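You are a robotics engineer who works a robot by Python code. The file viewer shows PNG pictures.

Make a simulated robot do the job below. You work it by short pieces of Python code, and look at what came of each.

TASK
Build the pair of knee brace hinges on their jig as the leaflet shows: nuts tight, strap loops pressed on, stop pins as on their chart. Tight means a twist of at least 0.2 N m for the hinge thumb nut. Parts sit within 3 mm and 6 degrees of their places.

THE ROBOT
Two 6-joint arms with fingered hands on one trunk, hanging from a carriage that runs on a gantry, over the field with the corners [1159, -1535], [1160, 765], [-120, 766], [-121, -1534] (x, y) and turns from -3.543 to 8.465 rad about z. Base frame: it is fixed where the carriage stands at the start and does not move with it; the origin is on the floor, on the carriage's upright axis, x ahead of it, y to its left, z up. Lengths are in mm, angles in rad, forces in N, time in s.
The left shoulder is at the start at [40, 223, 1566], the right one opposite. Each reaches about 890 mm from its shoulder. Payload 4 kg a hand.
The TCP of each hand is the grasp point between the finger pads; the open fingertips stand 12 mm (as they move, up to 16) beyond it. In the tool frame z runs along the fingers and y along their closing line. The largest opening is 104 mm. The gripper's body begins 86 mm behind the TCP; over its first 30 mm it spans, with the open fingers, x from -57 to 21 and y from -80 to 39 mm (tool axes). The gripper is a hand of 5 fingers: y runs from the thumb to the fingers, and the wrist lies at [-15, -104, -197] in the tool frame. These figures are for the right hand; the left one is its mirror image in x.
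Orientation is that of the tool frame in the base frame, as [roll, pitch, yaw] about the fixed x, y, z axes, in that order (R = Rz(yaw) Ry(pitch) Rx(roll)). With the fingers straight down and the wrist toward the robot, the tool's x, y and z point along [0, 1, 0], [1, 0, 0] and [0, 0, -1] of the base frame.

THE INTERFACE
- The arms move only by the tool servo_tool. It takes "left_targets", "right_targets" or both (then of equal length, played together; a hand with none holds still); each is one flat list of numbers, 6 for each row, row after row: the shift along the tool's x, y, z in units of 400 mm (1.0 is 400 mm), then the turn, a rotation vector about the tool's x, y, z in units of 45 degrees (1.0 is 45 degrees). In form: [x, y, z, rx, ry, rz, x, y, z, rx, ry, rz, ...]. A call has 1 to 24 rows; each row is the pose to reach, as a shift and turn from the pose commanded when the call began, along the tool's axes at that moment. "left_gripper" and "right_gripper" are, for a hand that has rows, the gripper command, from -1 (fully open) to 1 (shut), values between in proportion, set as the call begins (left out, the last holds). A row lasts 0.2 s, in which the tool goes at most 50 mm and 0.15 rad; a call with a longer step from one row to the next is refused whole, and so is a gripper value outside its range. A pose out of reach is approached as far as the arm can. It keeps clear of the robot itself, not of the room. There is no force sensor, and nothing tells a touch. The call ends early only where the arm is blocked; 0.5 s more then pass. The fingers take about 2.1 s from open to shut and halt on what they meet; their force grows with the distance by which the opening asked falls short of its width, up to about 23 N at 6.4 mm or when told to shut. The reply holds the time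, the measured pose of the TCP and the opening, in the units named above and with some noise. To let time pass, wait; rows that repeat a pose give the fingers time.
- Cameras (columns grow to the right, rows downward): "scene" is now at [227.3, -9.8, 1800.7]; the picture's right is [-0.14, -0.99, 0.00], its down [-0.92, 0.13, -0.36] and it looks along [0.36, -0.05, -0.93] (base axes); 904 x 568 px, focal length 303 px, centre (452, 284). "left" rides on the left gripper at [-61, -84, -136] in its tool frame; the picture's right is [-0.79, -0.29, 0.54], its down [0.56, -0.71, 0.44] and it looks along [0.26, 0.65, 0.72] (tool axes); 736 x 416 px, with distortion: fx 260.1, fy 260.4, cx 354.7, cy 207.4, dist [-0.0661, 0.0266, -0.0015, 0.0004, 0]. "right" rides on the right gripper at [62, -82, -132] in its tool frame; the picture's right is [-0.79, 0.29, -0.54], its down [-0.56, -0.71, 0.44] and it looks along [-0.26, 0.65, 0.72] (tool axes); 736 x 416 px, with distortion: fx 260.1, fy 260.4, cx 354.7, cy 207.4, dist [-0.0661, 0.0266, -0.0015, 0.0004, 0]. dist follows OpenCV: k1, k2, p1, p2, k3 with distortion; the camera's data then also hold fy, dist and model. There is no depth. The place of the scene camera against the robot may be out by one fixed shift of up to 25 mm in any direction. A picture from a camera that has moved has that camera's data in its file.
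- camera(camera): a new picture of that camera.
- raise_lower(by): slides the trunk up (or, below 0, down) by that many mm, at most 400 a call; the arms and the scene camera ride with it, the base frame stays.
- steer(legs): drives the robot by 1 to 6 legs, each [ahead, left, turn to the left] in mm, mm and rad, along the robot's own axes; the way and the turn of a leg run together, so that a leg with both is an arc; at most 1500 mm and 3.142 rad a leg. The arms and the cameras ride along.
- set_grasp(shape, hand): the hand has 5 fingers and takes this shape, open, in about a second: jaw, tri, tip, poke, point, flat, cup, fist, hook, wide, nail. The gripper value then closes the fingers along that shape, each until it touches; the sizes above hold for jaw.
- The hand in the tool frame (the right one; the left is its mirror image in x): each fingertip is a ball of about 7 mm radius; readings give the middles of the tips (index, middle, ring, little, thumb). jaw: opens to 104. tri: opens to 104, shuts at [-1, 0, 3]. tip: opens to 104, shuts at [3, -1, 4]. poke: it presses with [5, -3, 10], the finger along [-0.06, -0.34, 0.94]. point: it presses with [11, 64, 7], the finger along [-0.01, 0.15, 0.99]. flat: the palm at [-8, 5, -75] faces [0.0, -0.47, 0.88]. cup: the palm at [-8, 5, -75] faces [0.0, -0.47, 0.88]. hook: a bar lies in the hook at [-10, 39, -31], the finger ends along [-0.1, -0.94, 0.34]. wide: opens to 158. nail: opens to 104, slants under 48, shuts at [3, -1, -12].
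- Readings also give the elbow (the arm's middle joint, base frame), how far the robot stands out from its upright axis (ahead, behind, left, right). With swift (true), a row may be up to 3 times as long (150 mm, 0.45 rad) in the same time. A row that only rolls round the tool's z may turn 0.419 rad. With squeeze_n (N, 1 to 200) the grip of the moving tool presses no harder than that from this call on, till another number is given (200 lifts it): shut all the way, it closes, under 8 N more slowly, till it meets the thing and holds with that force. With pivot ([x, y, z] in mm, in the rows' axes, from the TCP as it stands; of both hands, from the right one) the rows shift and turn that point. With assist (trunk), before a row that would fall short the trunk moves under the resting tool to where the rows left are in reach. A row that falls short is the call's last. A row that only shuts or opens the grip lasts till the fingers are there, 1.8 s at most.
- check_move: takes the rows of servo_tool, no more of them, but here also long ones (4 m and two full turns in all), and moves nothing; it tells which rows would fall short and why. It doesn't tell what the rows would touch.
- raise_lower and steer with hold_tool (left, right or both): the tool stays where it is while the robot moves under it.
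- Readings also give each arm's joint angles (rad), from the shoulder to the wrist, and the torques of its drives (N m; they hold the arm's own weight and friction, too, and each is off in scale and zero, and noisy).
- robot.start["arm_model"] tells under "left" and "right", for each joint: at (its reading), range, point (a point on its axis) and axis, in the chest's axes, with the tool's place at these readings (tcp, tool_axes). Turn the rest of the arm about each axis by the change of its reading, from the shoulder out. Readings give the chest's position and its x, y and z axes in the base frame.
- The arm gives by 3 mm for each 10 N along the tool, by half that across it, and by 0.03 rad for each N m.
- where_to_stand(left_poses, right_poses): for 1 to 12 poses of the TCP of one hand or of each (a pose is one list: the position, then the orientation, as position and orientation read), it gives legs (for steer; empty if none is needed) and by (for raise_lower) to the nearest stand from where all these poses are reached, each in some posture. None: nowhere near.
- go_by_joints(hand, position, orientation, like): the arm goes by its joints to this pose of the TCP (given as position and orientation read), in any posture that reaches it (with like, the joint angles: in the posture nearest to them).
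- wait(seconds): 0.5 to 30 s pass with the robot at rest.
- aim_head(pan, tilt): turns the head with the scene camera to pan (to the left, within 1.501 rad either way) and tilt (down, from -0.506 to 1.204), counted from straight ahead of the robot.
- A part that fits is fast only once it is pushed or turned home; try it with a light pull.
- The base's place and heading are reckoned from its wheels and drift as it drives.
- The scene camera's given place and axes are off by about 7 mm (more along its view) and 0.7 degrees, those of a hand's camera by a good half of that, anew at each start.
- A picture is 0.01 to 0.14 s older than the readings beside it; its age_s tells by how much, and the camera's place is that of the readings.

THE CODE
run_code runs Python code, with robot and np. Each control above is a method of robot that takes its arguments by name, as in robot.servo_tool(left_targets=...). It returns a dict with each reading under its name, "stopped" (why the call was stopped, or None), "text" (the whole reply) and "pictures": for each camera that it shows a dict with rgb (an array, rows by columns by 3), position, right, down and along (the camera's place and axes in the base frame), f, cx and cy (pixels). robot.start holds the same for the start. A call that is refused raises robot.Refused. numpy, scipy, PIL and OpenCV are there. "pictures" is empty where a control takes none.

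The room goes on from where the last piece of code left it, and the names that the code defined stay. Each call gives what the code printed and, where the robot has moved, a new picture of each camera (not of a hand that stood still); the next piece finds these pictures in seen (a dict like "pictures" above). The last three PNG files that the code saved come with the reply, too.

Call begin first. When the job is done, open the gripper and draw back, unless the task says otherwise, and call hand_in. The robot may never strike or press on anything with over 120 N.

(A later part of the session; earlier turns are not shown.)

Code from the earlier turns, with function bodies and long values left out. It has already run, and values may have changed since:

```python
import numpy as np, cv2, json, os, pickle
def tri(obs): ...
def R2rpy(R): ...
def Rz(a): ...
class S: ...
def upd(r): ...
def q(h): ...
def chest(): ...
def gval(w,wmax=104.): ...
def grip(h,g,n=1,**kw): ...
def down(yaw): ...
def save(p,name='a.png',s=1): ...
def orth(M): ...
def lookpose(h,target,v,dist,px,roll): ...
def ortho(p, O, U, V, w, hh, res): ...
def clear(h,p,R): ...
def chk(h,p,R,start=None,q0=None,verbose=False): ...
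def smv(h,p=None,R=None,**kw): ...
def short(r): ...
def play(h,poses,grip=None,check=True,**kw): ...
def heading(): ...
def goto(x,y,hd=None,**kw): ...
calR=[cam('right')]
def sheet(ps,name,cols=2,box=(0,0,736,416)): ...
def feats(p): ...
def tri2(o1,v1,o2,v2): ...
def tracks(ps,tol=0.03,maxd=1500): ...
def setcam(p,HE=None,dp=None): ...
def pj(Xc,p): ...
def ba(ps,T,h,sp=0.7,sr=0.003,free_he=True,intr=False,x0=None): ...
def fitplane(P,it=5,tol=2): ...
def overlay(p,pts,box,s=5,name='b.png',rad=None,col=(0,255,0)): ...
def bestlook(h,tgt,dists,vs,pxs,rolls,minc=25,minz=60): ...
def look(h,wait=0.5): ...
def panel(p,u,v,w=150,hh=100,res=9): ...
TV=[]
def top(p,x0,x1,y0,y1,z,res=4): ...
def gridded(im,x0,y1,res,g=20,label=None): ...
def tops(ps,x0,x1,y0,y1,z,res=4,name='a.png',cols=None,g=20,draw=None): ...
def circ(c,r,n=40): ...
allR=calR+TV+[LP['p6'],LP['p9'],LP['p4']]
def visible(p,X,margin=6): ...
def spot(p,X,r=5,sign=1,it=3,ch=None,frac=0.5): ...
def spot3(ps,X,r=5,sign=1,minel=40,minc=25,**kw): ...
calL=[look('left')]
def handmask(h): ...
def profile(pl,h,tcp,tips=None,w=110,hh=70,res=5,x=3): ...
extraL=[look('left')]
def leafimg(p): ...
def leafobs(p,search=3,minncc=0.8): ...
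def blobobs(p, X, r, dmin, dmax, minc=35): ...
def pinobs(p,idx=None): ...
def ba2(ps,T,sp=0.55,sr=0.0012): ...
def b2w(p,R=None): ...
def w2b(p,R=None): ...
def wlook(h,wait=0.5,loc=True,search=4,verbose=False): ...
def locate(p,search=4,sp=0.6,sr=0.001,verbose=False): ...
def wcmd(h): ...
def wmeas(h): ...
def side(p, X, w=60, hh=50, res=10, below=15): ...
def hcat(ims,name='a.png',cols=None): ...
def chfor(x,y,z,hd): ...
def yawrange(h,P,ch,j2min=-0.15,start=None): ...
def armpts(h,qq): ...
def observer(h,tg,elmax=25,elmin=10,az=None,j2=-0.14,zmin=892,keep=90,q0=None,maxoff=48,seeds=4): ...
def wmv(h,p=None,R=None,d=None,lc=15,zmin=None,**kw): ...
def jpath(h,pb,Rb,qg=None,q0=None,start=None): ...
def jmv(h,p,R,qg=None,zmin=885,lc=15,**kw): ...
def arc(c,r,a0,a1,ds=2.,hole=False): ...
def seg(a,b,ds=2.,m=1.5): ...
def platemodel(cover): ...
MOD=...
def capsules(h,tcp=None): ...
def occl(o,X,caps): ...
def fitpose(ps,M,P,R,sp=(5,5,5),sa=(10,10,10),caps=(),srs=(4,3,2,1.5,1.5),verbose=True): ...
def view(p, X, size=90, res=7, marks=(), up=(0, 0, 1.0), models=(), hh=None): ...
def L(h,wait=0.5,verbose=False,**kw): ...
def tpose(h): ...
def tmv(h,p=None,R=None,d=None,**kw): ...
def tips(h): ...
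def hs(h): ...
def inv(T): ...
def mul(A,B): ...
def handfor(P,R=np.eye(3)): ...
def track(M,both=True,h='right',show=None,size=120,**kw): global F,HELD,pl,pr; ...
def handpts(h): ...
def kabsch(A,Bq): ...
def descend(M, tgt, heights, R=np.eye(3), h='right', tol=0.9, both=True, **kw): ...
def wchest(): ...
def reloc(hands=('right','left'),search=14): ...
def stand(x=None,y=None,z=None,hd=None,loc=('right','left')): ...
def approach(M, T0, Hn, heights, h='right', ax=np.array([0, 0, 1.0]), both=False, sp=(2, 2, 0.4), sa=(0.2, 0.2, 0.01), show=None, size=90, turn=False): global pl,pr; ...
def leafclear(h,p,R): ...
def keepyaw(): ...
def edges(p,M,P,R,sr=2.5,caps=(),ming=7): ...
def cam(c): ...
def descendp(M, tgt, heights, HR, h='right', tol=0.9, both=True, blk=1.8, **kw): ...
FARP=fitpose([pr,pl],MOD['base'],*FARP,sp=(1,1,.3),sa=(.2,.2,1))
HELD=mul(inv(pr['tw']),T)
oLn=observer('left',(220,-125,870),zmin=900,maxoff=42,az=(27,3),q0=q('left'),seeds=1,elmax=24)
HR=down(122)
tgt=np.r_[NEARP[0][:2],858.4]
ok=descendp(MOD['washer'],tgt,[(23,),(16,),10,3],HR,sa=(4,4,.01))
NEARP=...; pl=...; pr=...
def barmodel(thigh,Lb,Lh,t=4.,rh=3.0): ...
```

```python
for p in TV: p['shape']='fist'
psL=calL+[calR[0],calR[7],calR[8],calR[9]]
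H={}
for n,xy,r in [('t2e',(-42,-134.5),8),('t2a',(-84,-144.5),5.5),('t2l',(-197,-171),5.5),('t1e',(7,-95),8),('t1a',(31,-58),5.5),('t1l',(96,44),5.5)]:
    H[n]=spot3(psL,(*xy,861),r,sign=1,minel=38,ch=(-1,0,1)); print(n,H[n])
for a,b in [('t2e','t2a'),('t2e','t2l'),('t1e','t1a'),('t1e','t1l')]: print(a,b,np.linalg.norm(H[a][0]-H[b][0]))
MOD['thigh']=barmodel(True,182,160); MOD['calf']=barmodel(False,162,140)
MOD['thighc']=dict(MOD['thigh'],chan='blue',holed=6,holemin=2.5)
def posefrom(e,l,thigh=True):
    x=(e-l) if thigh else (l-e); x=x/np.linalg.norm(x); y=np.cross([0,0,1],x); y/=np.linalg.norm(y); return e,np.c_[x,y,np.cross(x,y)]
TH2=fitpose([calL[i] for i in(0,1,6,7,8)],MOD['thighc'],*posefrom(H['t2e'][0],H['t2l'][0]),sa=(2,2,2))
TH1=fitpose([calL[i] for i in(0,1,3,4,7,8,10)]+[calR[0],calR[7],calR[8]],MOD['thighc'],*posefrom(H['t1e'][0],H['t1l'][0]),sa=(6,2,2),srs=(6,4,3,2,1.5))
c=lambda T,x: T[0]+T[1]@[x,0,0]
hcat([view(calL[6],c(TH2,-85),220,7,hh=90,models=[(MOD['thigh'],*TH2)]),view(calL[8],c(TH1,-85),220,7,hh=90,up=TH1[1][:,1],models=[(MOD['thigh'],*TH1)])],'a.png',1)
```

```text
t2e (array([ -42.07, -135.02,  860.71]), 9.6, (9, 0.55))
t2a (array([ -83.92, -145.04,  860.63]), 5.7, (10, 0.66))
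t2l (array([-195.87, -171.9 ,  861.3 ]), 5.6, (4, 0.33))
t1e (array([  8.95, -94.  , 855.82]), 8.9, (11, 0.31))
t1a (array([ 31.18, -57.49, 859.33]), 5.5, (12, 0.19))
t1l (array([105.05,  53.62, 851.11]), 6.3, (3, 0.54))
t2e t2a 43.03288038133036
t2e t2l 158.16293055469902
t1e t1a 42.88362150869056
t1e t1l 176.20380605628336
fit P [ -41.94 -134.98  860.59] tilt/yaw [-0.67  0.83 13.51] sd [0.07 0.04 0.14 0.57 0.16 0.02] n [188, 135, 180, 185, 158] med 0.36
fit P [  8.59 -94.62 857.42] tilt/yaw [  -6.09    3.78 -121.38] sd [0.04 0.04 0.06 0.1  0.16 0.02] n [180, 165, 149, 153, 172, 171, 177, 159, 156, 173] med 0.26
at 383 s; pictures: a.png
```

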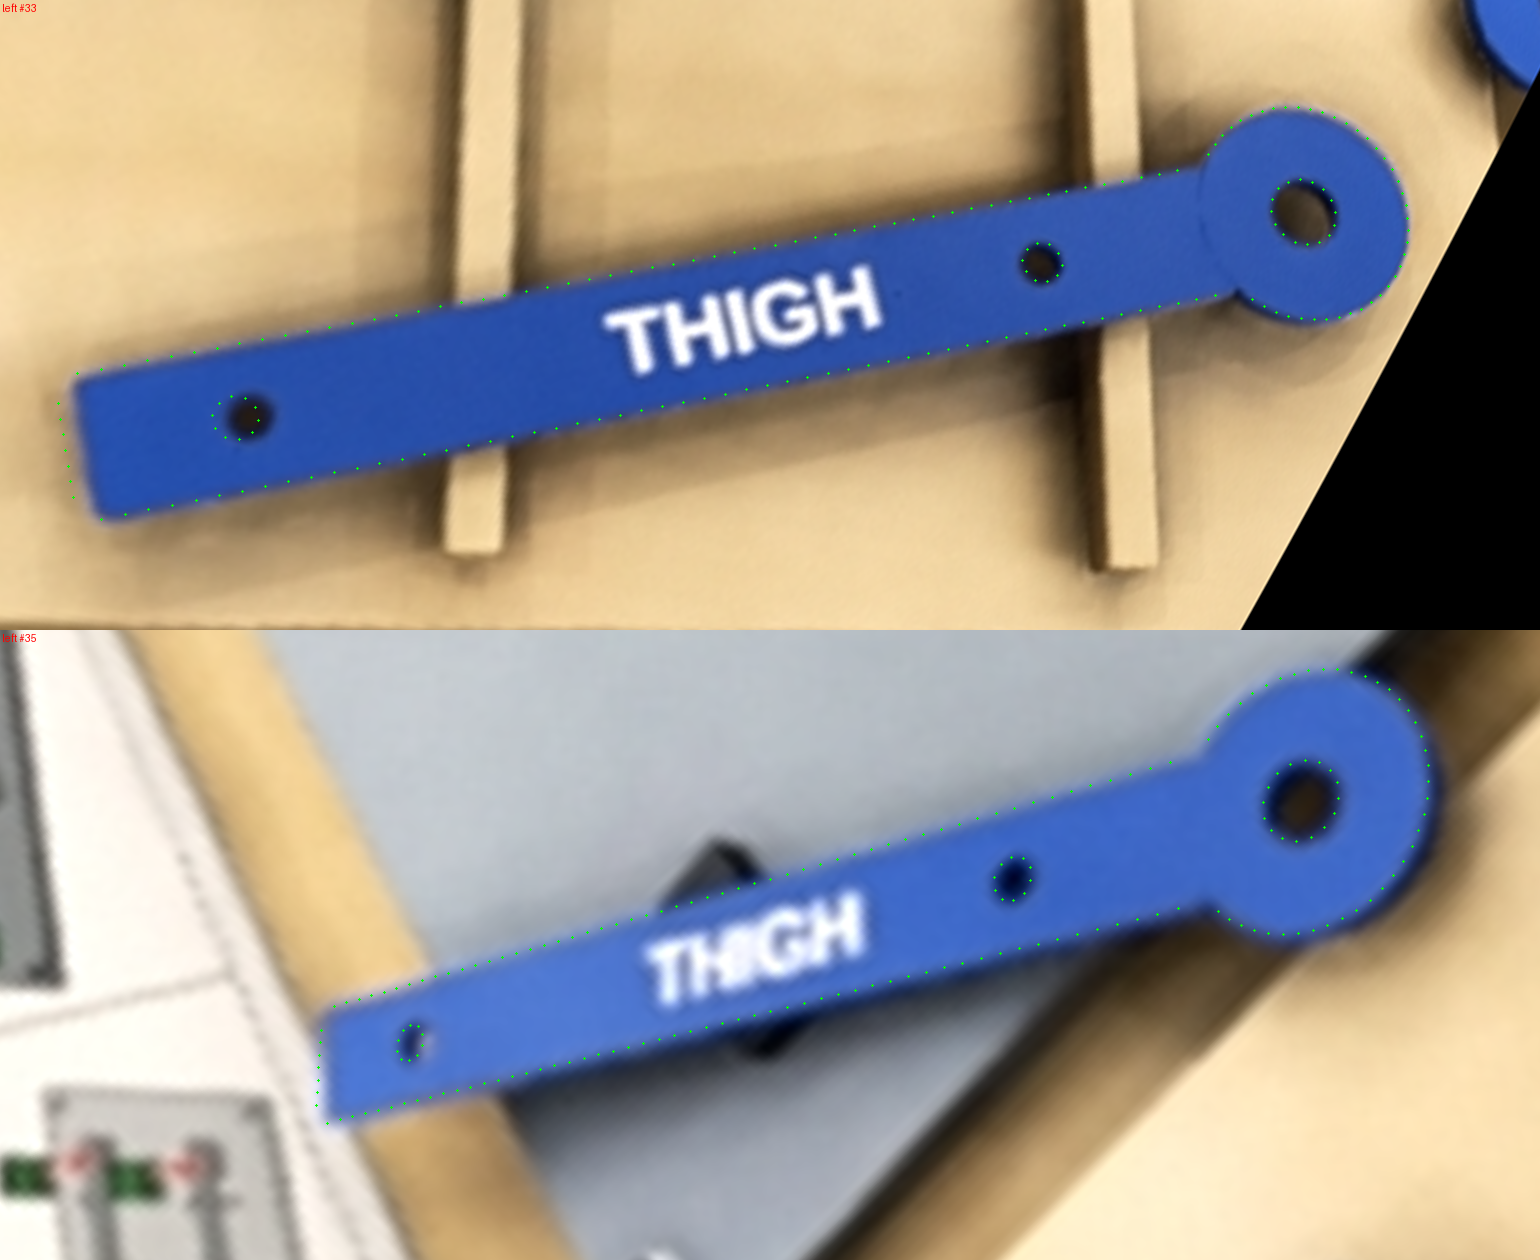

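```python
MOD['thigh']=dict(barmodel(True,180,158),chan='blue',holed=6,holemin=2.5); MOD['calf']=barmodel(False,160,138)
for dz,n in [(0,3),(0.2,6),(0.6,6),(2.0,6)]:
    o=[]
    for k in range(n):
        wmv('right',d=[0,0,dz]); p=L('right',0.5); o.append(S.off['right'][0])
    print(dz); print(np.array(o).T)
```

```text
0
[[-0.53 -0.56 -0.56]
 [-0.34 -0.36 -0.37]
 [ 0.03  0.01  0.  ]]
0.2
[[-0.55 -0.55 -0.55 -0.55 -0.7  -0.7 ]
 [-0.36 -0.36 -0.35 -0.36 -0.26 -0.23]
 [-0.19 -0.39 -0.58 -0.8  -0.27 -0.43]]
0.6
[[-0.69 -0.69 -0.49 -0.82 -0.68 -0.7 ]
 [-0.24 -0.23 -0.32 -0.49  0.5   0.46]
 [-1.04 -1.62 -0.57 -0.13  0.35 -0.33]]
2.0
[[-0.74 -0.64 -0.64 -0.71 -0.71 -1.64]
 [ 0.62  0.46  0.44  0.39  0.32  0.5 ]
 [-0.11 -0.13  0.43 -0.02 -0.05 -0.22]]
at 403 s; pictures: scene, right
```

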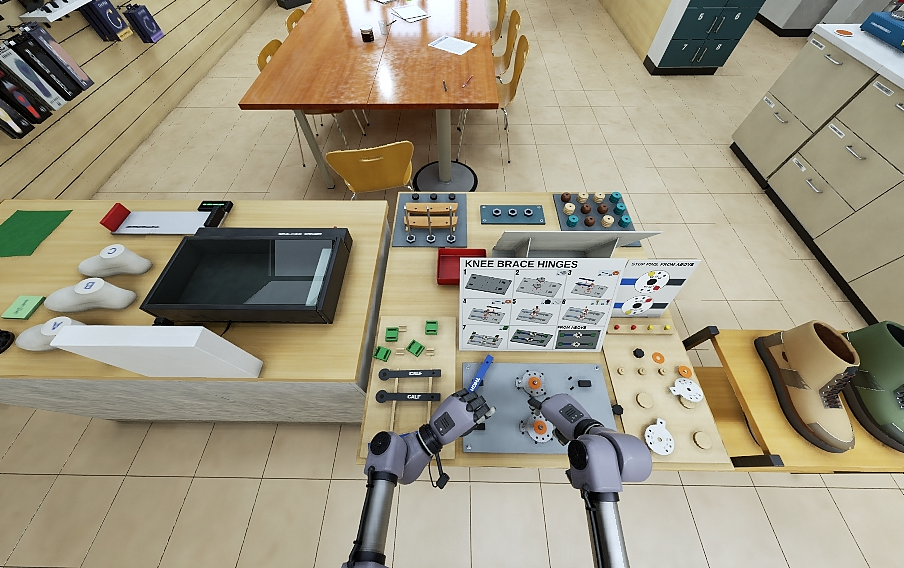

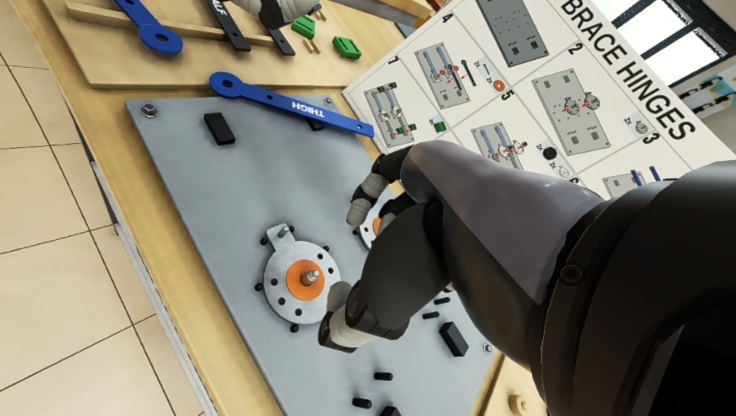

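```python
a=S.pics[89]; b=S.pics[87]
print('post top',tri([(a,(437,116)),(b,(469,84))]))
sc=cam('scene'); s0=robot.start['pictures']
print('post',tri([(s0['left'],(560,160)),(s0['right'],(236,91))]))
print('boot collar',tri([(s0['left'],(343,120)),(s0['scene'],(410,162))]))
print('boot collar2',tri([(s0['scene'],(412,170)),(S.pics[0],(700,333))]))
print('far post',tri([(s0['scene'],(395,233)),(S.pics[0],(622,329))]))
print('rack board',tri([(s0['left'],(355,285)),(S.pics[0],(632,337))]))
```

```text
post top (array([ 739.91, -193.96,  915.16]), [0.44, 0.52])
post (array([ 730.  , -198.  ,  913.46]), [4.86, 3.87])
boot collar (array([1020.15,   15.33,  973.02]), [3.9, 2.17])
boot collar2 (array([ 826.27,   13.21, 1147.21]), [1.08, 1.4])
far post (array([741.  ,  95.29, 982.14]), [1.46, 1.66])
rack board (array([ 475.38, -134.04, 1440.23]), [14594.77, 6.64])
at 403 s; pictures: none, as the robot has not moved
```

```python
wmv('right',[250,-130,1000],down(115)); upd(robot.set_grasp(shape='fist',hand='right'))
wmv('left',d=[-30,0,40])
jmv('left',[-200,-100,1000],down(80),qg=[-0.1,0,0,1.9,0.1,-1.2,-0.2],zmin=900)
upd(robot.set_grasp(shape='tri',hand='left')); grip('left',gval(32))
stand(335,-455,1490)
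print(tips('left')[[0,1,4]],S.r['left_width'])
oR=observer('right',(200,-30,870),zmin=905,maxoff=42,az=(150,6),elmax=28,seeds=3)
print(yawrange('left',w2b([46,-33,865]),chest()),yawrange('left',w2b([148,-13,865]),chest()),yawrange('left',w2b([148,-125,865]),chest()),yawrange('left',w2b([-112,-152,865]),chest()))
```

```text
stand [ 332.74 -455.8  1489.22] hd 90.06
  reloc right n 69 med 0.04 dp [-0.45 -0.4   0.66] [-0.09 -0.02 -0.04]
  reloc left n 69 med 0.05 dp [ 0.2  -0.91  0.1 ] [0.11 0.04 0.04]
  WB yaw -0.01 shift at the jig [-0.88  0.17 -0.3 ] chest [ 332.63 -456.46 1489.6 ]
[[ -8.3  22.7   3.7]
 [ 10.2  22.6   3.9]
 [  0.1 -24.6   2.3]] 32.7
observer right p [292.19  46.12 940.05] d 216 px 121 250 el 24 az 156 cost 160 zmin 905 x range 263.0 568.0 q [ 0.1  -0.14  0.    1.16  1.71 -0.85 -1.99]
[[-80, 150], [220, 250]] [[-50, 70]] [[-60, 60]] [[-70, 260]]
at 416 s; pictures: scene, right, left
```

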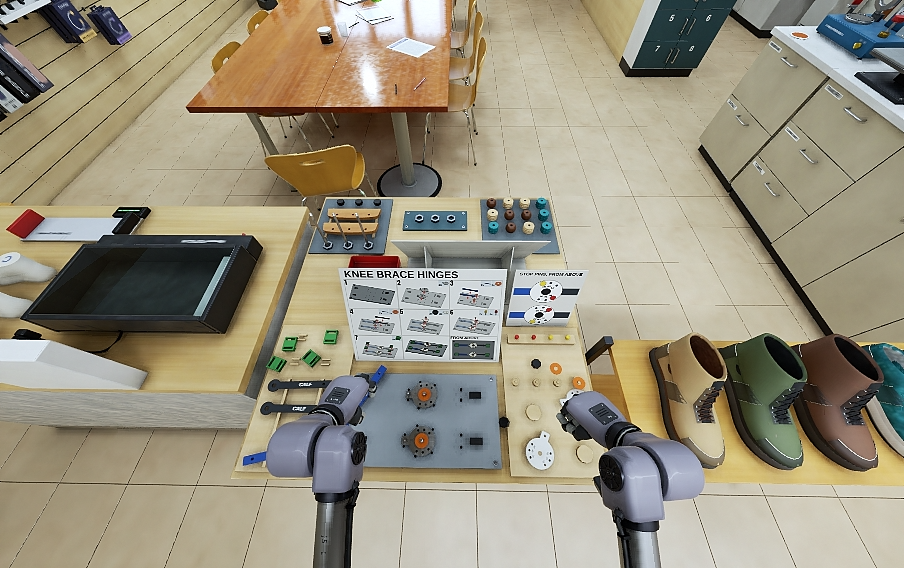

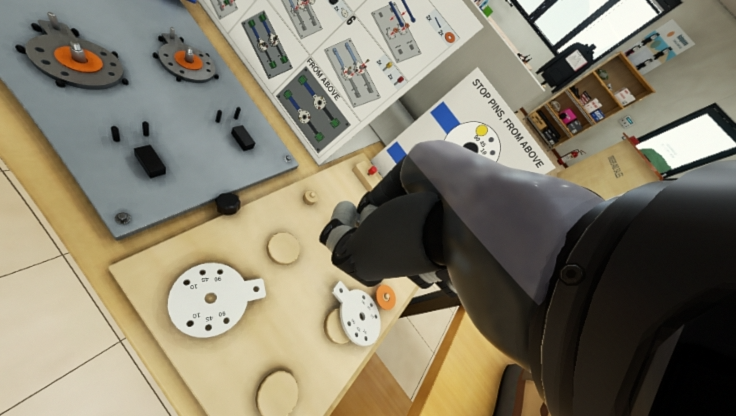

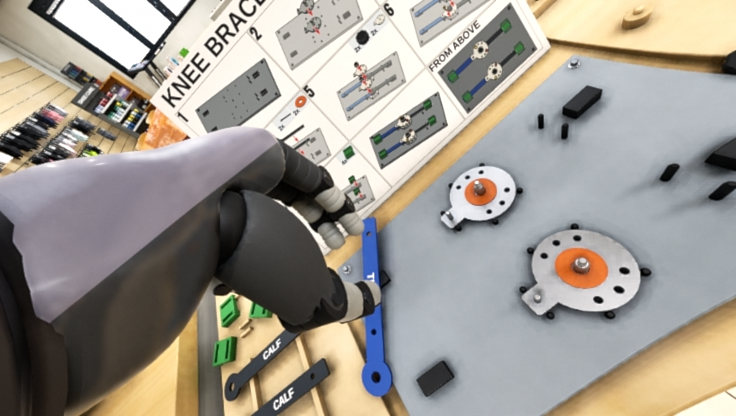

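```python
stand(388,-440,1490)
print(yawrange('left',w2b([46,-33,865]),chest()),yawrange('left',w2b([148,-13,865]),chest()),yawrange('left',w2b([148,-125,865]),chest()),yawrange('left',w2b([-112,-152,865]),chest()))
oR=observer('right',(200,-40,870),zmin=905,maxoff=40,az=(152,4),elmax=28,seeds=3)
jmv('right',oR[0]+[20,-20,40],oR[1],qg=[0.1,-0.14,0,1.16,1.71,-0.85,-1.99],zmin=900); wmv('right',*oR,zmin=895)
TH1=fitpose([calL[i] for i in(0,1,3,4,7,8,10)]+[calR[0],calR[7],calR[8]],MOD['thigh'],*TH1,sa=(6,2,2))
th=np.degrees(R2rpy(TH1[1])[2]); GR=down(th+90); mid=TH1[0]+TH1[1]@[-72,0,-2]
Gp=np.r_[mid[:2],865.2]-GR@[1,-0.3,0]; Hn=mul(inv((Gp,GR)),TH1); print(mid,Gp,Hn[0])
wmv('left',[60,-60,960],down(30)); 
T=approach(MOD['thigh'],TH1,Hn,[60,22],h='left',sa=(.5,.2,.5),show='a.png',size=220)
```

```text
stand [ 388.84 -439.17 1488.9 ] hd 90.06
  reloc right n 48 med 0.05 dp [ 0.42 -0.6   0.31] [-0.07 -0.03 -0.07]
  reloc left n 78 med 0.06 dp [ 1.43 -0.71  1.61] [0.12 0.03 0.03]
  WB yaw -0.03 shift at the jig [ 0.05 -0.43  0.66] chest [ 389.63 -439.83 1489.86]
[[-70, 260]] [[-80, 100], [250, 250]] [[-60, 100]] [[-60, 260]]
observer right p [338.93   1.14 964.89] d 280 px 141 268 el 19 az 156 cost 214 zmin 905 x range 314.0 626.0 q [-0.05 -0.14  0.    1.33  1.77 -1.   -2.03]
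fit P [  8.89 -94.23 857.05] tilt/yaw [  -5.81    4.06 -121.32] sd [0.04 0.04 0.06 0.1  0.17 0.02] n [180, 167, 152, 154, 172, 172, 180, 161, 156, 173] med 0.24
[ 46.12 -32.66 860.15] [ 45.86 -33.67 865.2 ] [-70.96  -0.1    8.15]
  z 60 part [  9.   -95.58 856.91] [  -5.78    3.86 -121.08] in hand [-71.86  -1.12  70.57] err [-0.9  -1.02  2.41] off [ 1.31 -1.36  2.56] lm 0 tq [13.12  6.73 -0.33]
  z 22 part [  9.2  -94.9  856.81] [  -5.77    3.7  -121.45] in hand [-71.31   1.27  28.9 ] err [-0.35  1.37 -1.26] off [0.81 0.23 1.07] lm 0 tq [13.64  6.26 -0.43]
at 428 s; pictures: scene, right, left, a.png
```

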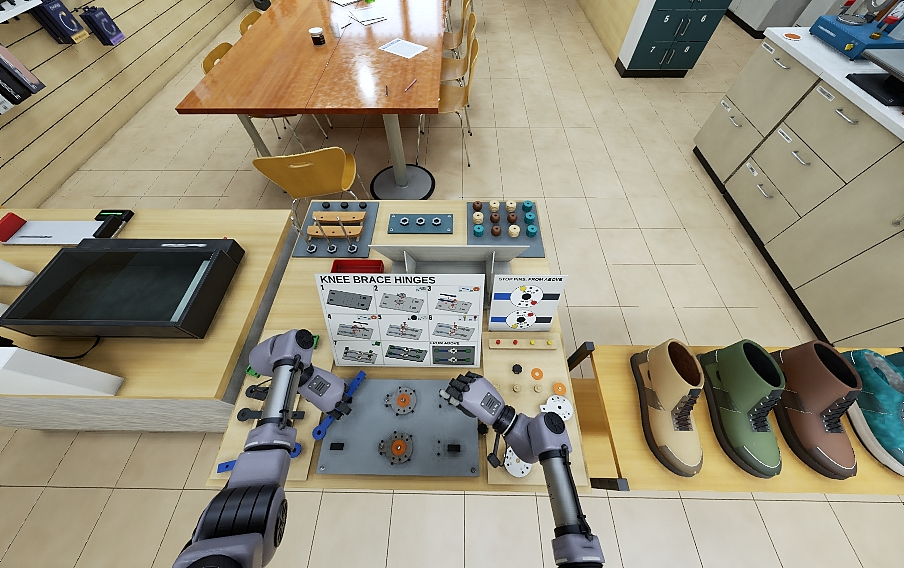

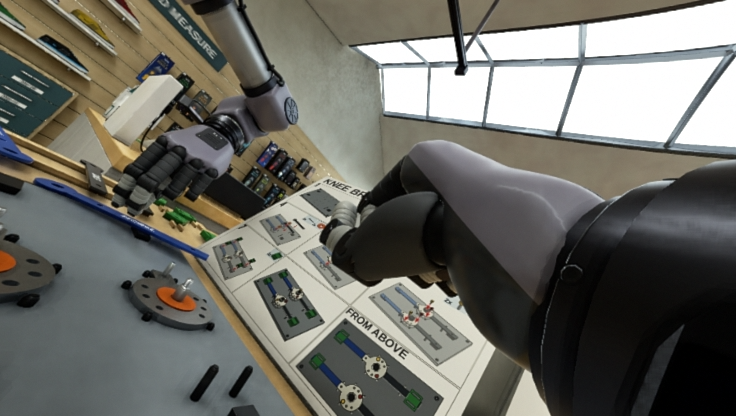

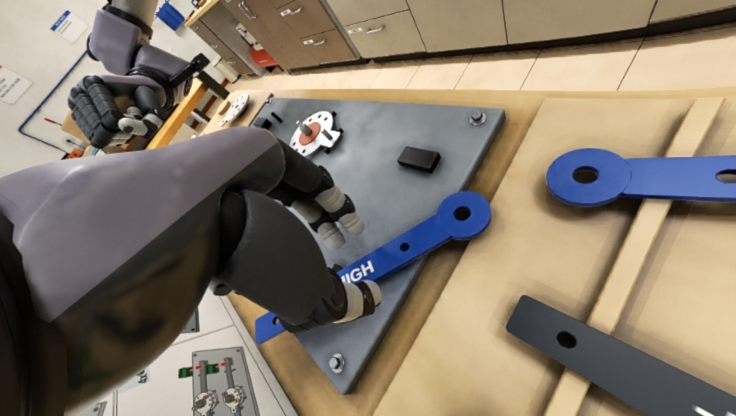

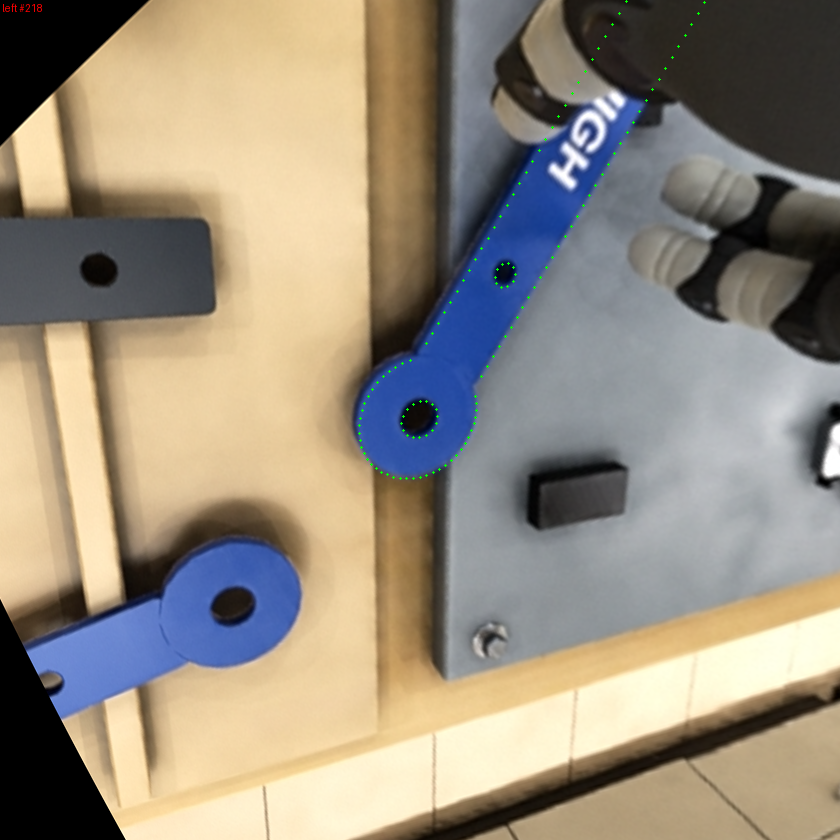

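```python
T=approach(MOD['thigh'],TH1,Hn,[6,0],h='left',sa=(.5,.2,.5),both=False)
pl=L('right',0); p0=(pr,pl)
grip('left',1,squeeze_n=10); pr=L('left',0.7); hs('left')
F=fitpose([pr],MOD['thigh'],*T,sp=(3,3,1),sa=(6,2,4),srs=(6,4,3,2,1.5)); HELD=mul(inv(pr['tw']),F); print(HELD[0])
tmv('left',d=[0,0,8],step=3); tmv('left',d=[0,0,32],step=8)
track(MOD['thigh'],h='left',sp=(3,3,6),sa=(8,6,4),srs=(8,6,4,3,2,1.5)); hs('left')
def showbar(name='a.png',s0=-80,size=230,M='thigh'):
    hcat([view(p,F[0]+F[1]@[s0,0,0],size,1600/size,hh=size*.42,up=(0,1.,0) if p is pr else (0,0,1.),models=[(MOD[M],*F)]) for p in (pr,pl)],name,1)
showbar()
```

```text
z 6 part [  8.92 -95.41 856.54] [  -5.84    3.73 -121.49] in hand [-71.39   0.57  14.17] err [-0.43  0.66  0.01] off [ 0.72 -0.34  0.43] lm 0 tq [14.14  6.24 -0.49]
  z 0 part [  8.73 -93.97 856.97] [  -5.83    4.02 -121.6 ] in hand [-71.2   -0.1    8.81] err [-0.24 -0.01  0.66] off [0.31 1.48 1.8 ] lm 0 tq [14.12  6.25 -0.53]
left t 432.7 meas-cmd [0.31 1.48 1.7 ] [ 0.27  0.11 -0.05] w 15.0 tq [15.04  5.58  5.65 -0.1  -0.46 -0.08] tips [[-6.7, 11.6, 4.6], [9.4, 12.6, 3.7], [0.1, -17.4, 3.8]]
fit P [  6.36 -91.82 855.99] tilt/yaw [  -4.69    0.99 -124.86] sd [0.25 0.27 0.68 0.77 0.66 0.41] n [86] med 0.26
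[-70.57  -3.25   9.76]
fit P [  9.03 -92.88 894.89] tilt/yaw [  -5.      6.01 -122.05] sd [0.06 0.07 0.1  0.16 0.25 0.07] n [96, 129] med 0.57
   held [-70.53  -2.85  10.99] off [2.6  0.57 1.9 ] lm [0, 39] w 15.1 tq [14.15  6.04  6.01 -0.1  -0.45 -0.07]
left t 435.5 meas-cmd [2.6  0.57 1.9 ] [ 0.32  0.08 -0.05] w 15.1 tq [14.15  6.04  6.01 -0.1  -0.45 -0.07] tips [[-6.7, 11.6, 4.6], [10.5, 13.6, 2.9], [0.1, -17.4, 3.8]]
at 436 s; pictures: scene, left, a.png
```

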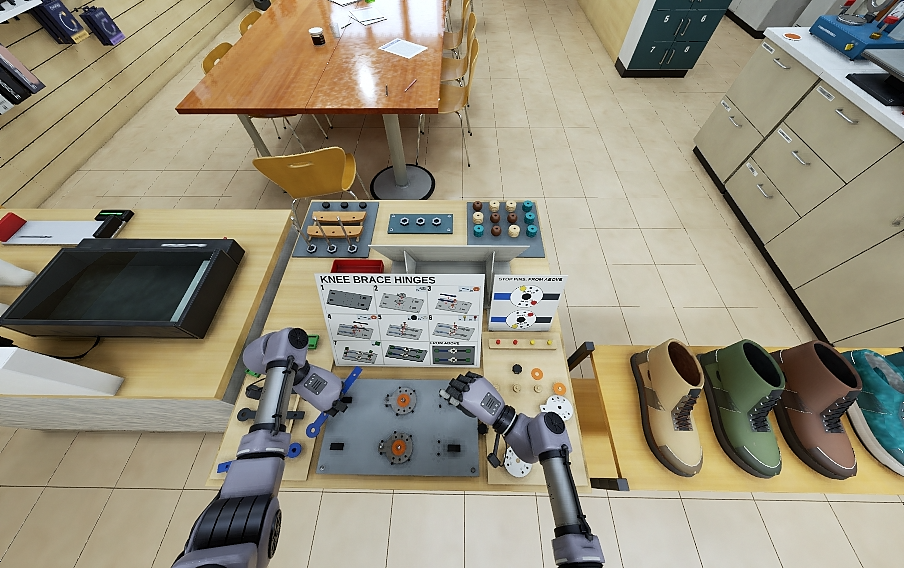

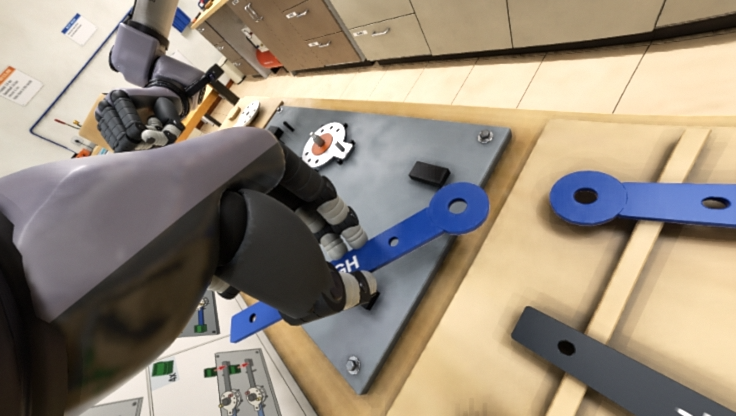

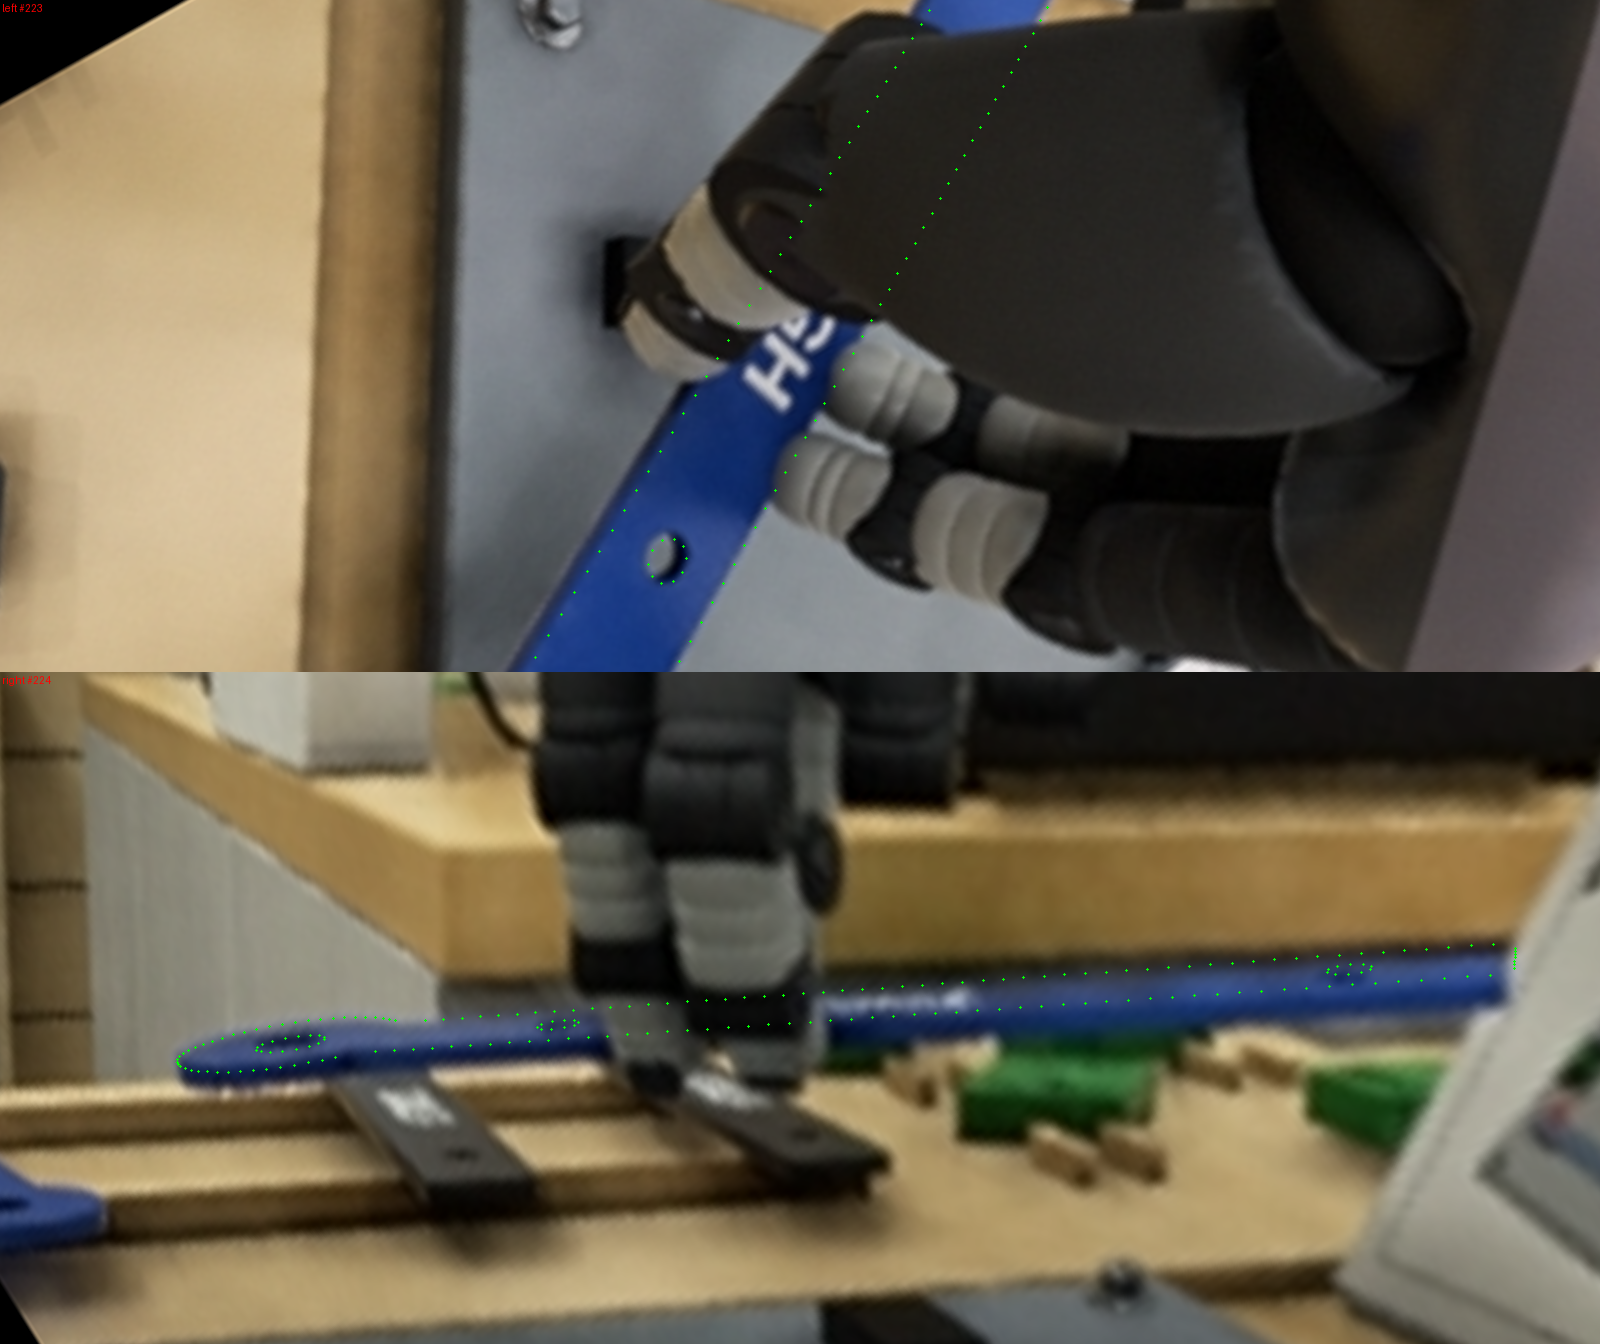

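```python
p,R=tpose('left'); tmv('left',[70,-70,915],R,step=20)
tmv('left',[110,-60,915],Rz(60)@R,step=20,astep=.1)
tgt=np.r_[FARP[0][:2],862.9]; RT=Rz(np.degrees(R2rpy(FARP[1])[2]))
tmv('left',*handfor(tgt+[0,-15,45],RT),step=20,astep=.1)
tmv('left',*handfor(tgt+[0,0,26],RT),step=10)
track(MOD['thigh'],h='left',sp=(3,3,4),sa=(6,4,4),srs=(6,4,3,2,1.5)); hs('left')
showbar(s0=-40,size=160)
```

```text
fit P [216.93 -14.44 890.95] tilt/yaw [-0.56 -1.17 -0.07] sd [0.06 0.08 0.07 0.22 0.1  0.15] n [84, 81] med 0.24
   held [-70.23  -3.85   8.76] off [0.25 0.09 1.57] lm [39, 39] w 15.5 tq [ 6.25  0.04  8.19 -0.66  0.84 -0.07]
left t 443.2 meas-cmd [0.33 0.07 1.32] [-0.13 -0.15  0.16] w 15.5 tq [ 6.25  0.04  8.19 -0.66  0.84 -0.07] tips [[-6.7, 11.6, 4.6], [10.5, 13.6, 2.9], [0.5, -18.6, 2.0]]
at 443 s; pictures: scene, left, a.png
```

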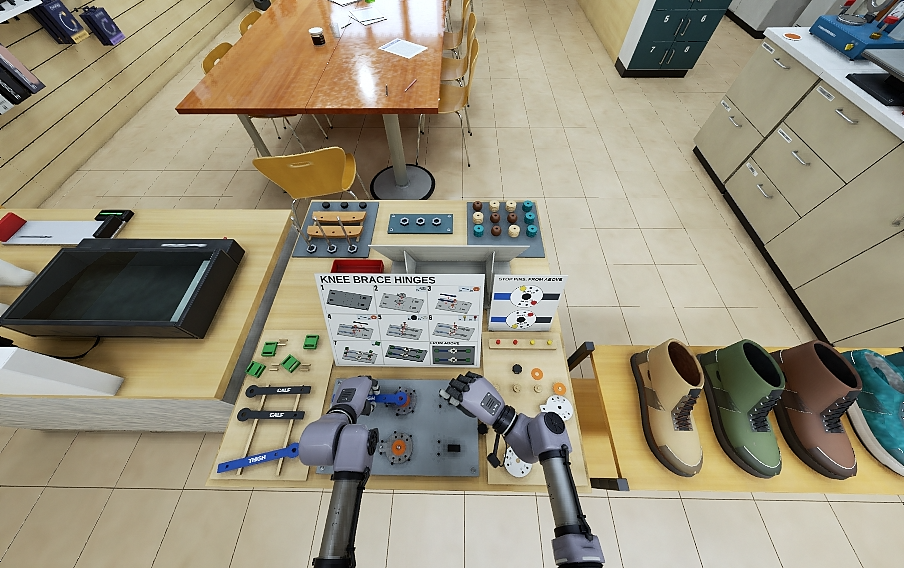

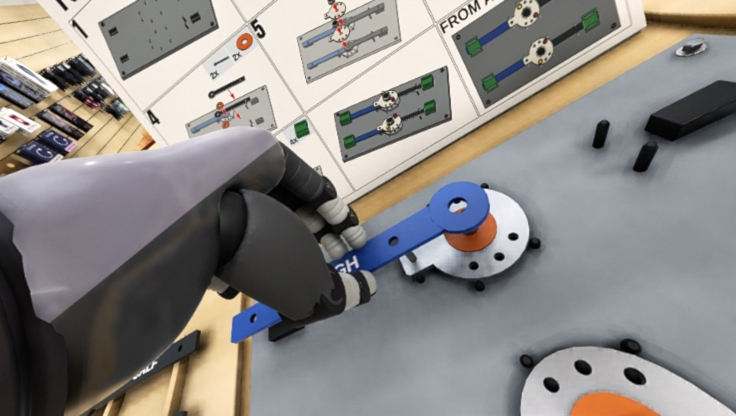

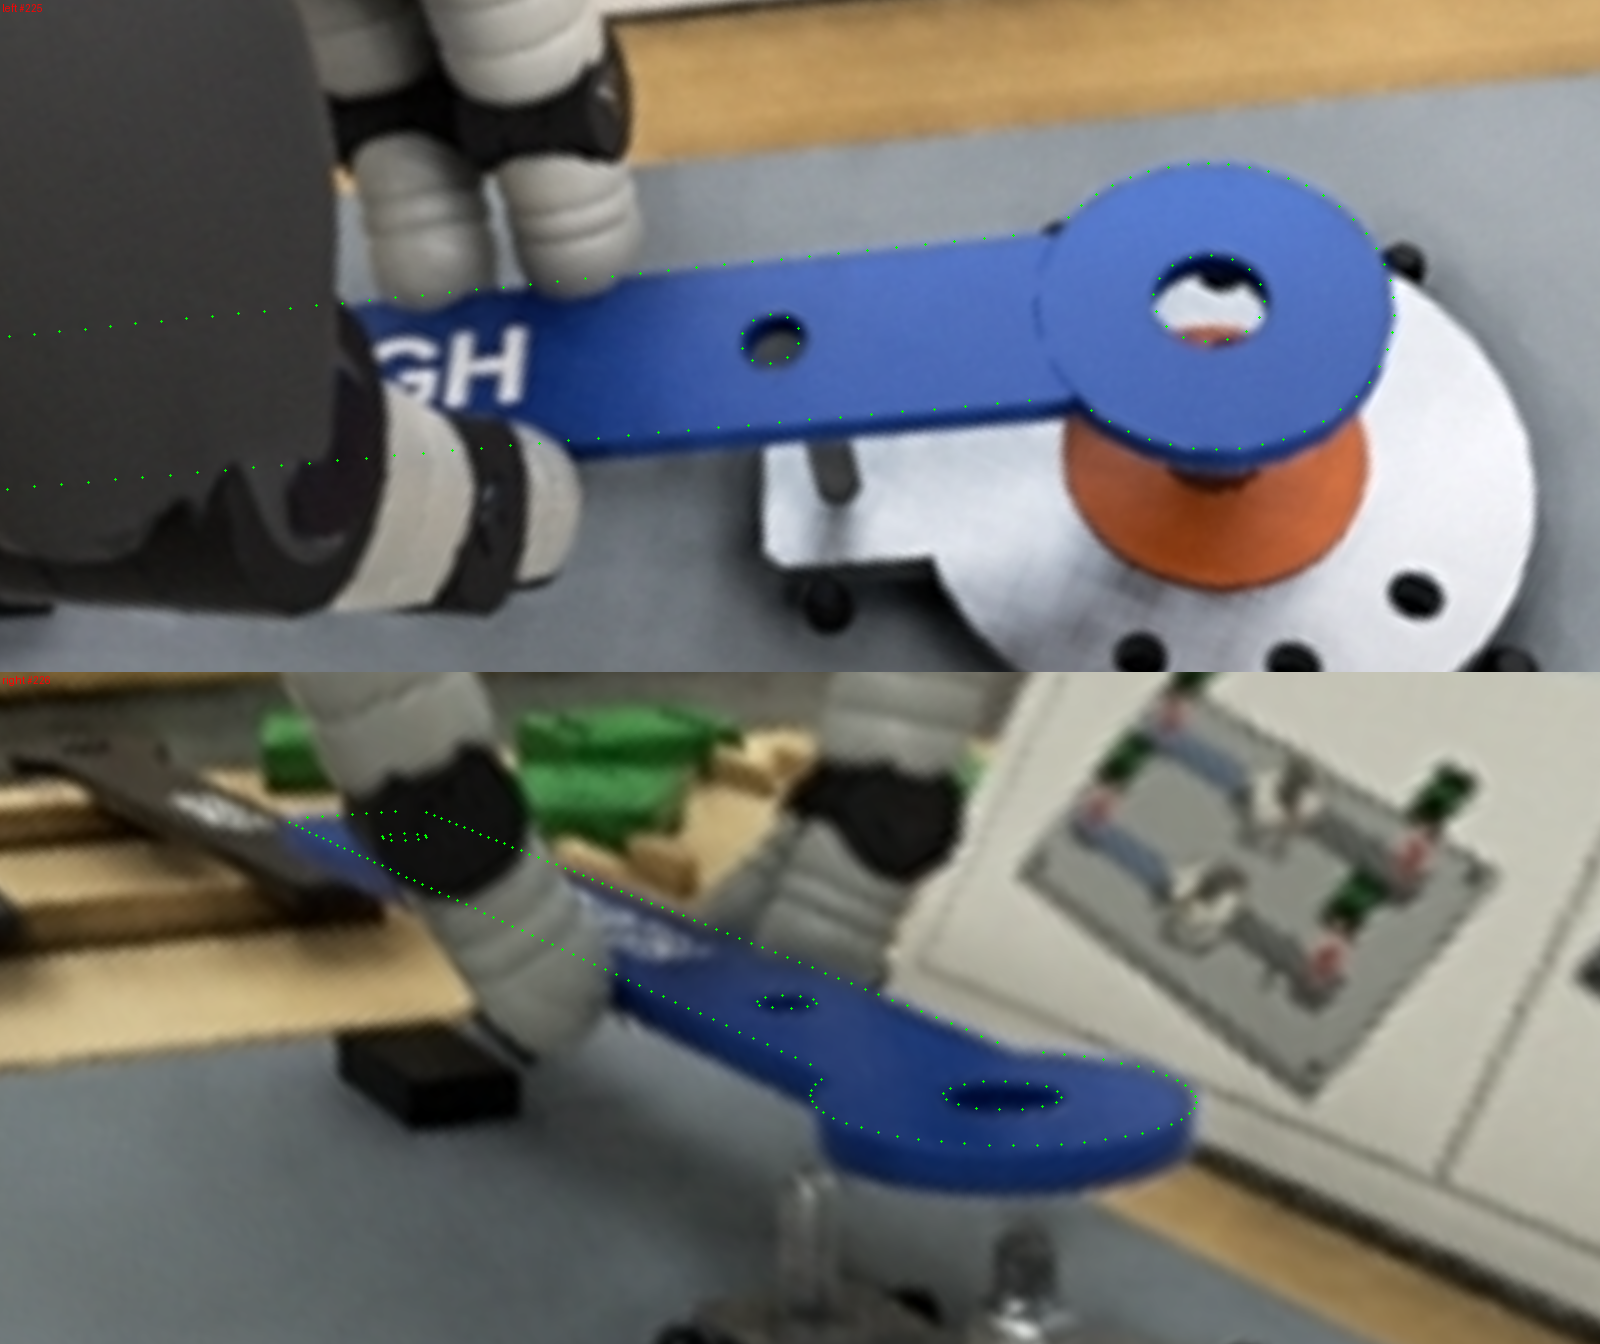

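```python
lib19=r'''
def jog(h,d):
    # shift the command by d (x, y); a shift too small to be followed goes by way of a larger one
    d=np.array([d[0],d[1],0.]); small=(np.abs(d)>0)&(np.abs(d)<1.3)
    if small.any():
        j=np.where(small,-np.sign(d)*S.jog,0); wmv(h,d=j); wmv(h,d=d-j)
    else: wmv(h,d=d)
def centre(h,measure,tol=0.4,n=7,hist=None):
    hist=hist if hist is not None else [[],[]]; new=[True,True]
    for k in range(n):
        e=measure(); off=S.off[h][0]
        for a in(0,1):
            if new[a]: hist[a].append(off[a])
        print('   centre',k,'err',np.array(e))
        new=[abs(e[a])>tol for a in(0,1)]
        if not any(new): return True
        if k==n-1: break
        d=[(-e[a]+off[a]-np.mean(hist[a][-5:]) or 1e-3) if new[a] else 0 for a in(0,1)]
        jog(h,d)
    return False
'''
open('lib19.py','w').write(lib19); exec(lib19); S.jog=1.3
B_=fitpose([pr,pl],MOD['base'],*FARP,sp=(1,1,.3),sa=(.2,.2,1))
FARP=(B_[0],B_[1]); tgt=np.r_[FARP[0][:2],862.9]; RT=Rz(np.degrees(R2rpy(FARP[1])[2]))
tmv('left',*handfor(tgt+[0,0,23],RT),step=4); track(MOD['thigh'],h='left')
tmv('left',*handfor(tgt+[0,0,16],RT),step=3)
def merr():
    track(MOD['thigh'],h='left'); e=F[0]-tgt; a=F[0]+F[1]@[-43,0,0]-(tgt+RT@[-43,0,0]); print('   eye',e,'anchor',a); return (e+a)[:2]/2
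print(centre('left',merr)); showbar(s0=-25,size=120)
```

```text
fit P [219.74 -13.29 857.69] tilt/yaw [-0.1  -0.07  0.16] sd [0.04 0.04 0.04 0.1  0.08 0.11] n [126, 172] med 0.15
fit P [219.97 -13.44 886.54] tilt/yaw [ 0.19 -0.   -0.22] sd [0.06 0.09 0.08 0.24 0.13 0.18] n [85, 81] med 0.27
   held [-70.21  -3.87   8.7 ] off [0.52 0.28 2.13] lm [39, 39] w 15.5 tq [ 6.17  0.59  8.29 -0.57  0.87 -0.02]
fit P [219.4  -13.04 878.34] tilt/yaw [ 1.38 -0.53 -0.52] sd [0.06 0.08 0.07 0.24 0.15 0.19] n [91, 81] med 0.29
   held [-70.11  -3.98   8.96] off [0.25 0.48 1.83] lm [35, 39] w 15.5 tq [ 6.56  0.39  7.97 -0.61  0.88 -0.05]
   eye [-0.34  0.25 15.44] anchor [-0.33  0.76 15.04]
   centre 0 err [-0.34  0.5 ]
fit P [219.53 -13.12 877.93] tilt/yaw [ 1.41 -0.39 -0.43] sd [0.06 0.08 0.07 0.24 0.15 0.19] n [92, 81] med 0.34
   held [-70.14  -3.96   9.02] off [0.35 0.89 1.47] lm [35, 40] w 15.5 tq [ 6.57  0.18  8.21 -0.64  0.9  -0.02]
   eye [-0.21  0.17 15.03] anchor [-0.21  0.61 14.74]
   centre 1 err [-0.21  0.39]
True
at 448 s; pictures: scene, left, a.png
```

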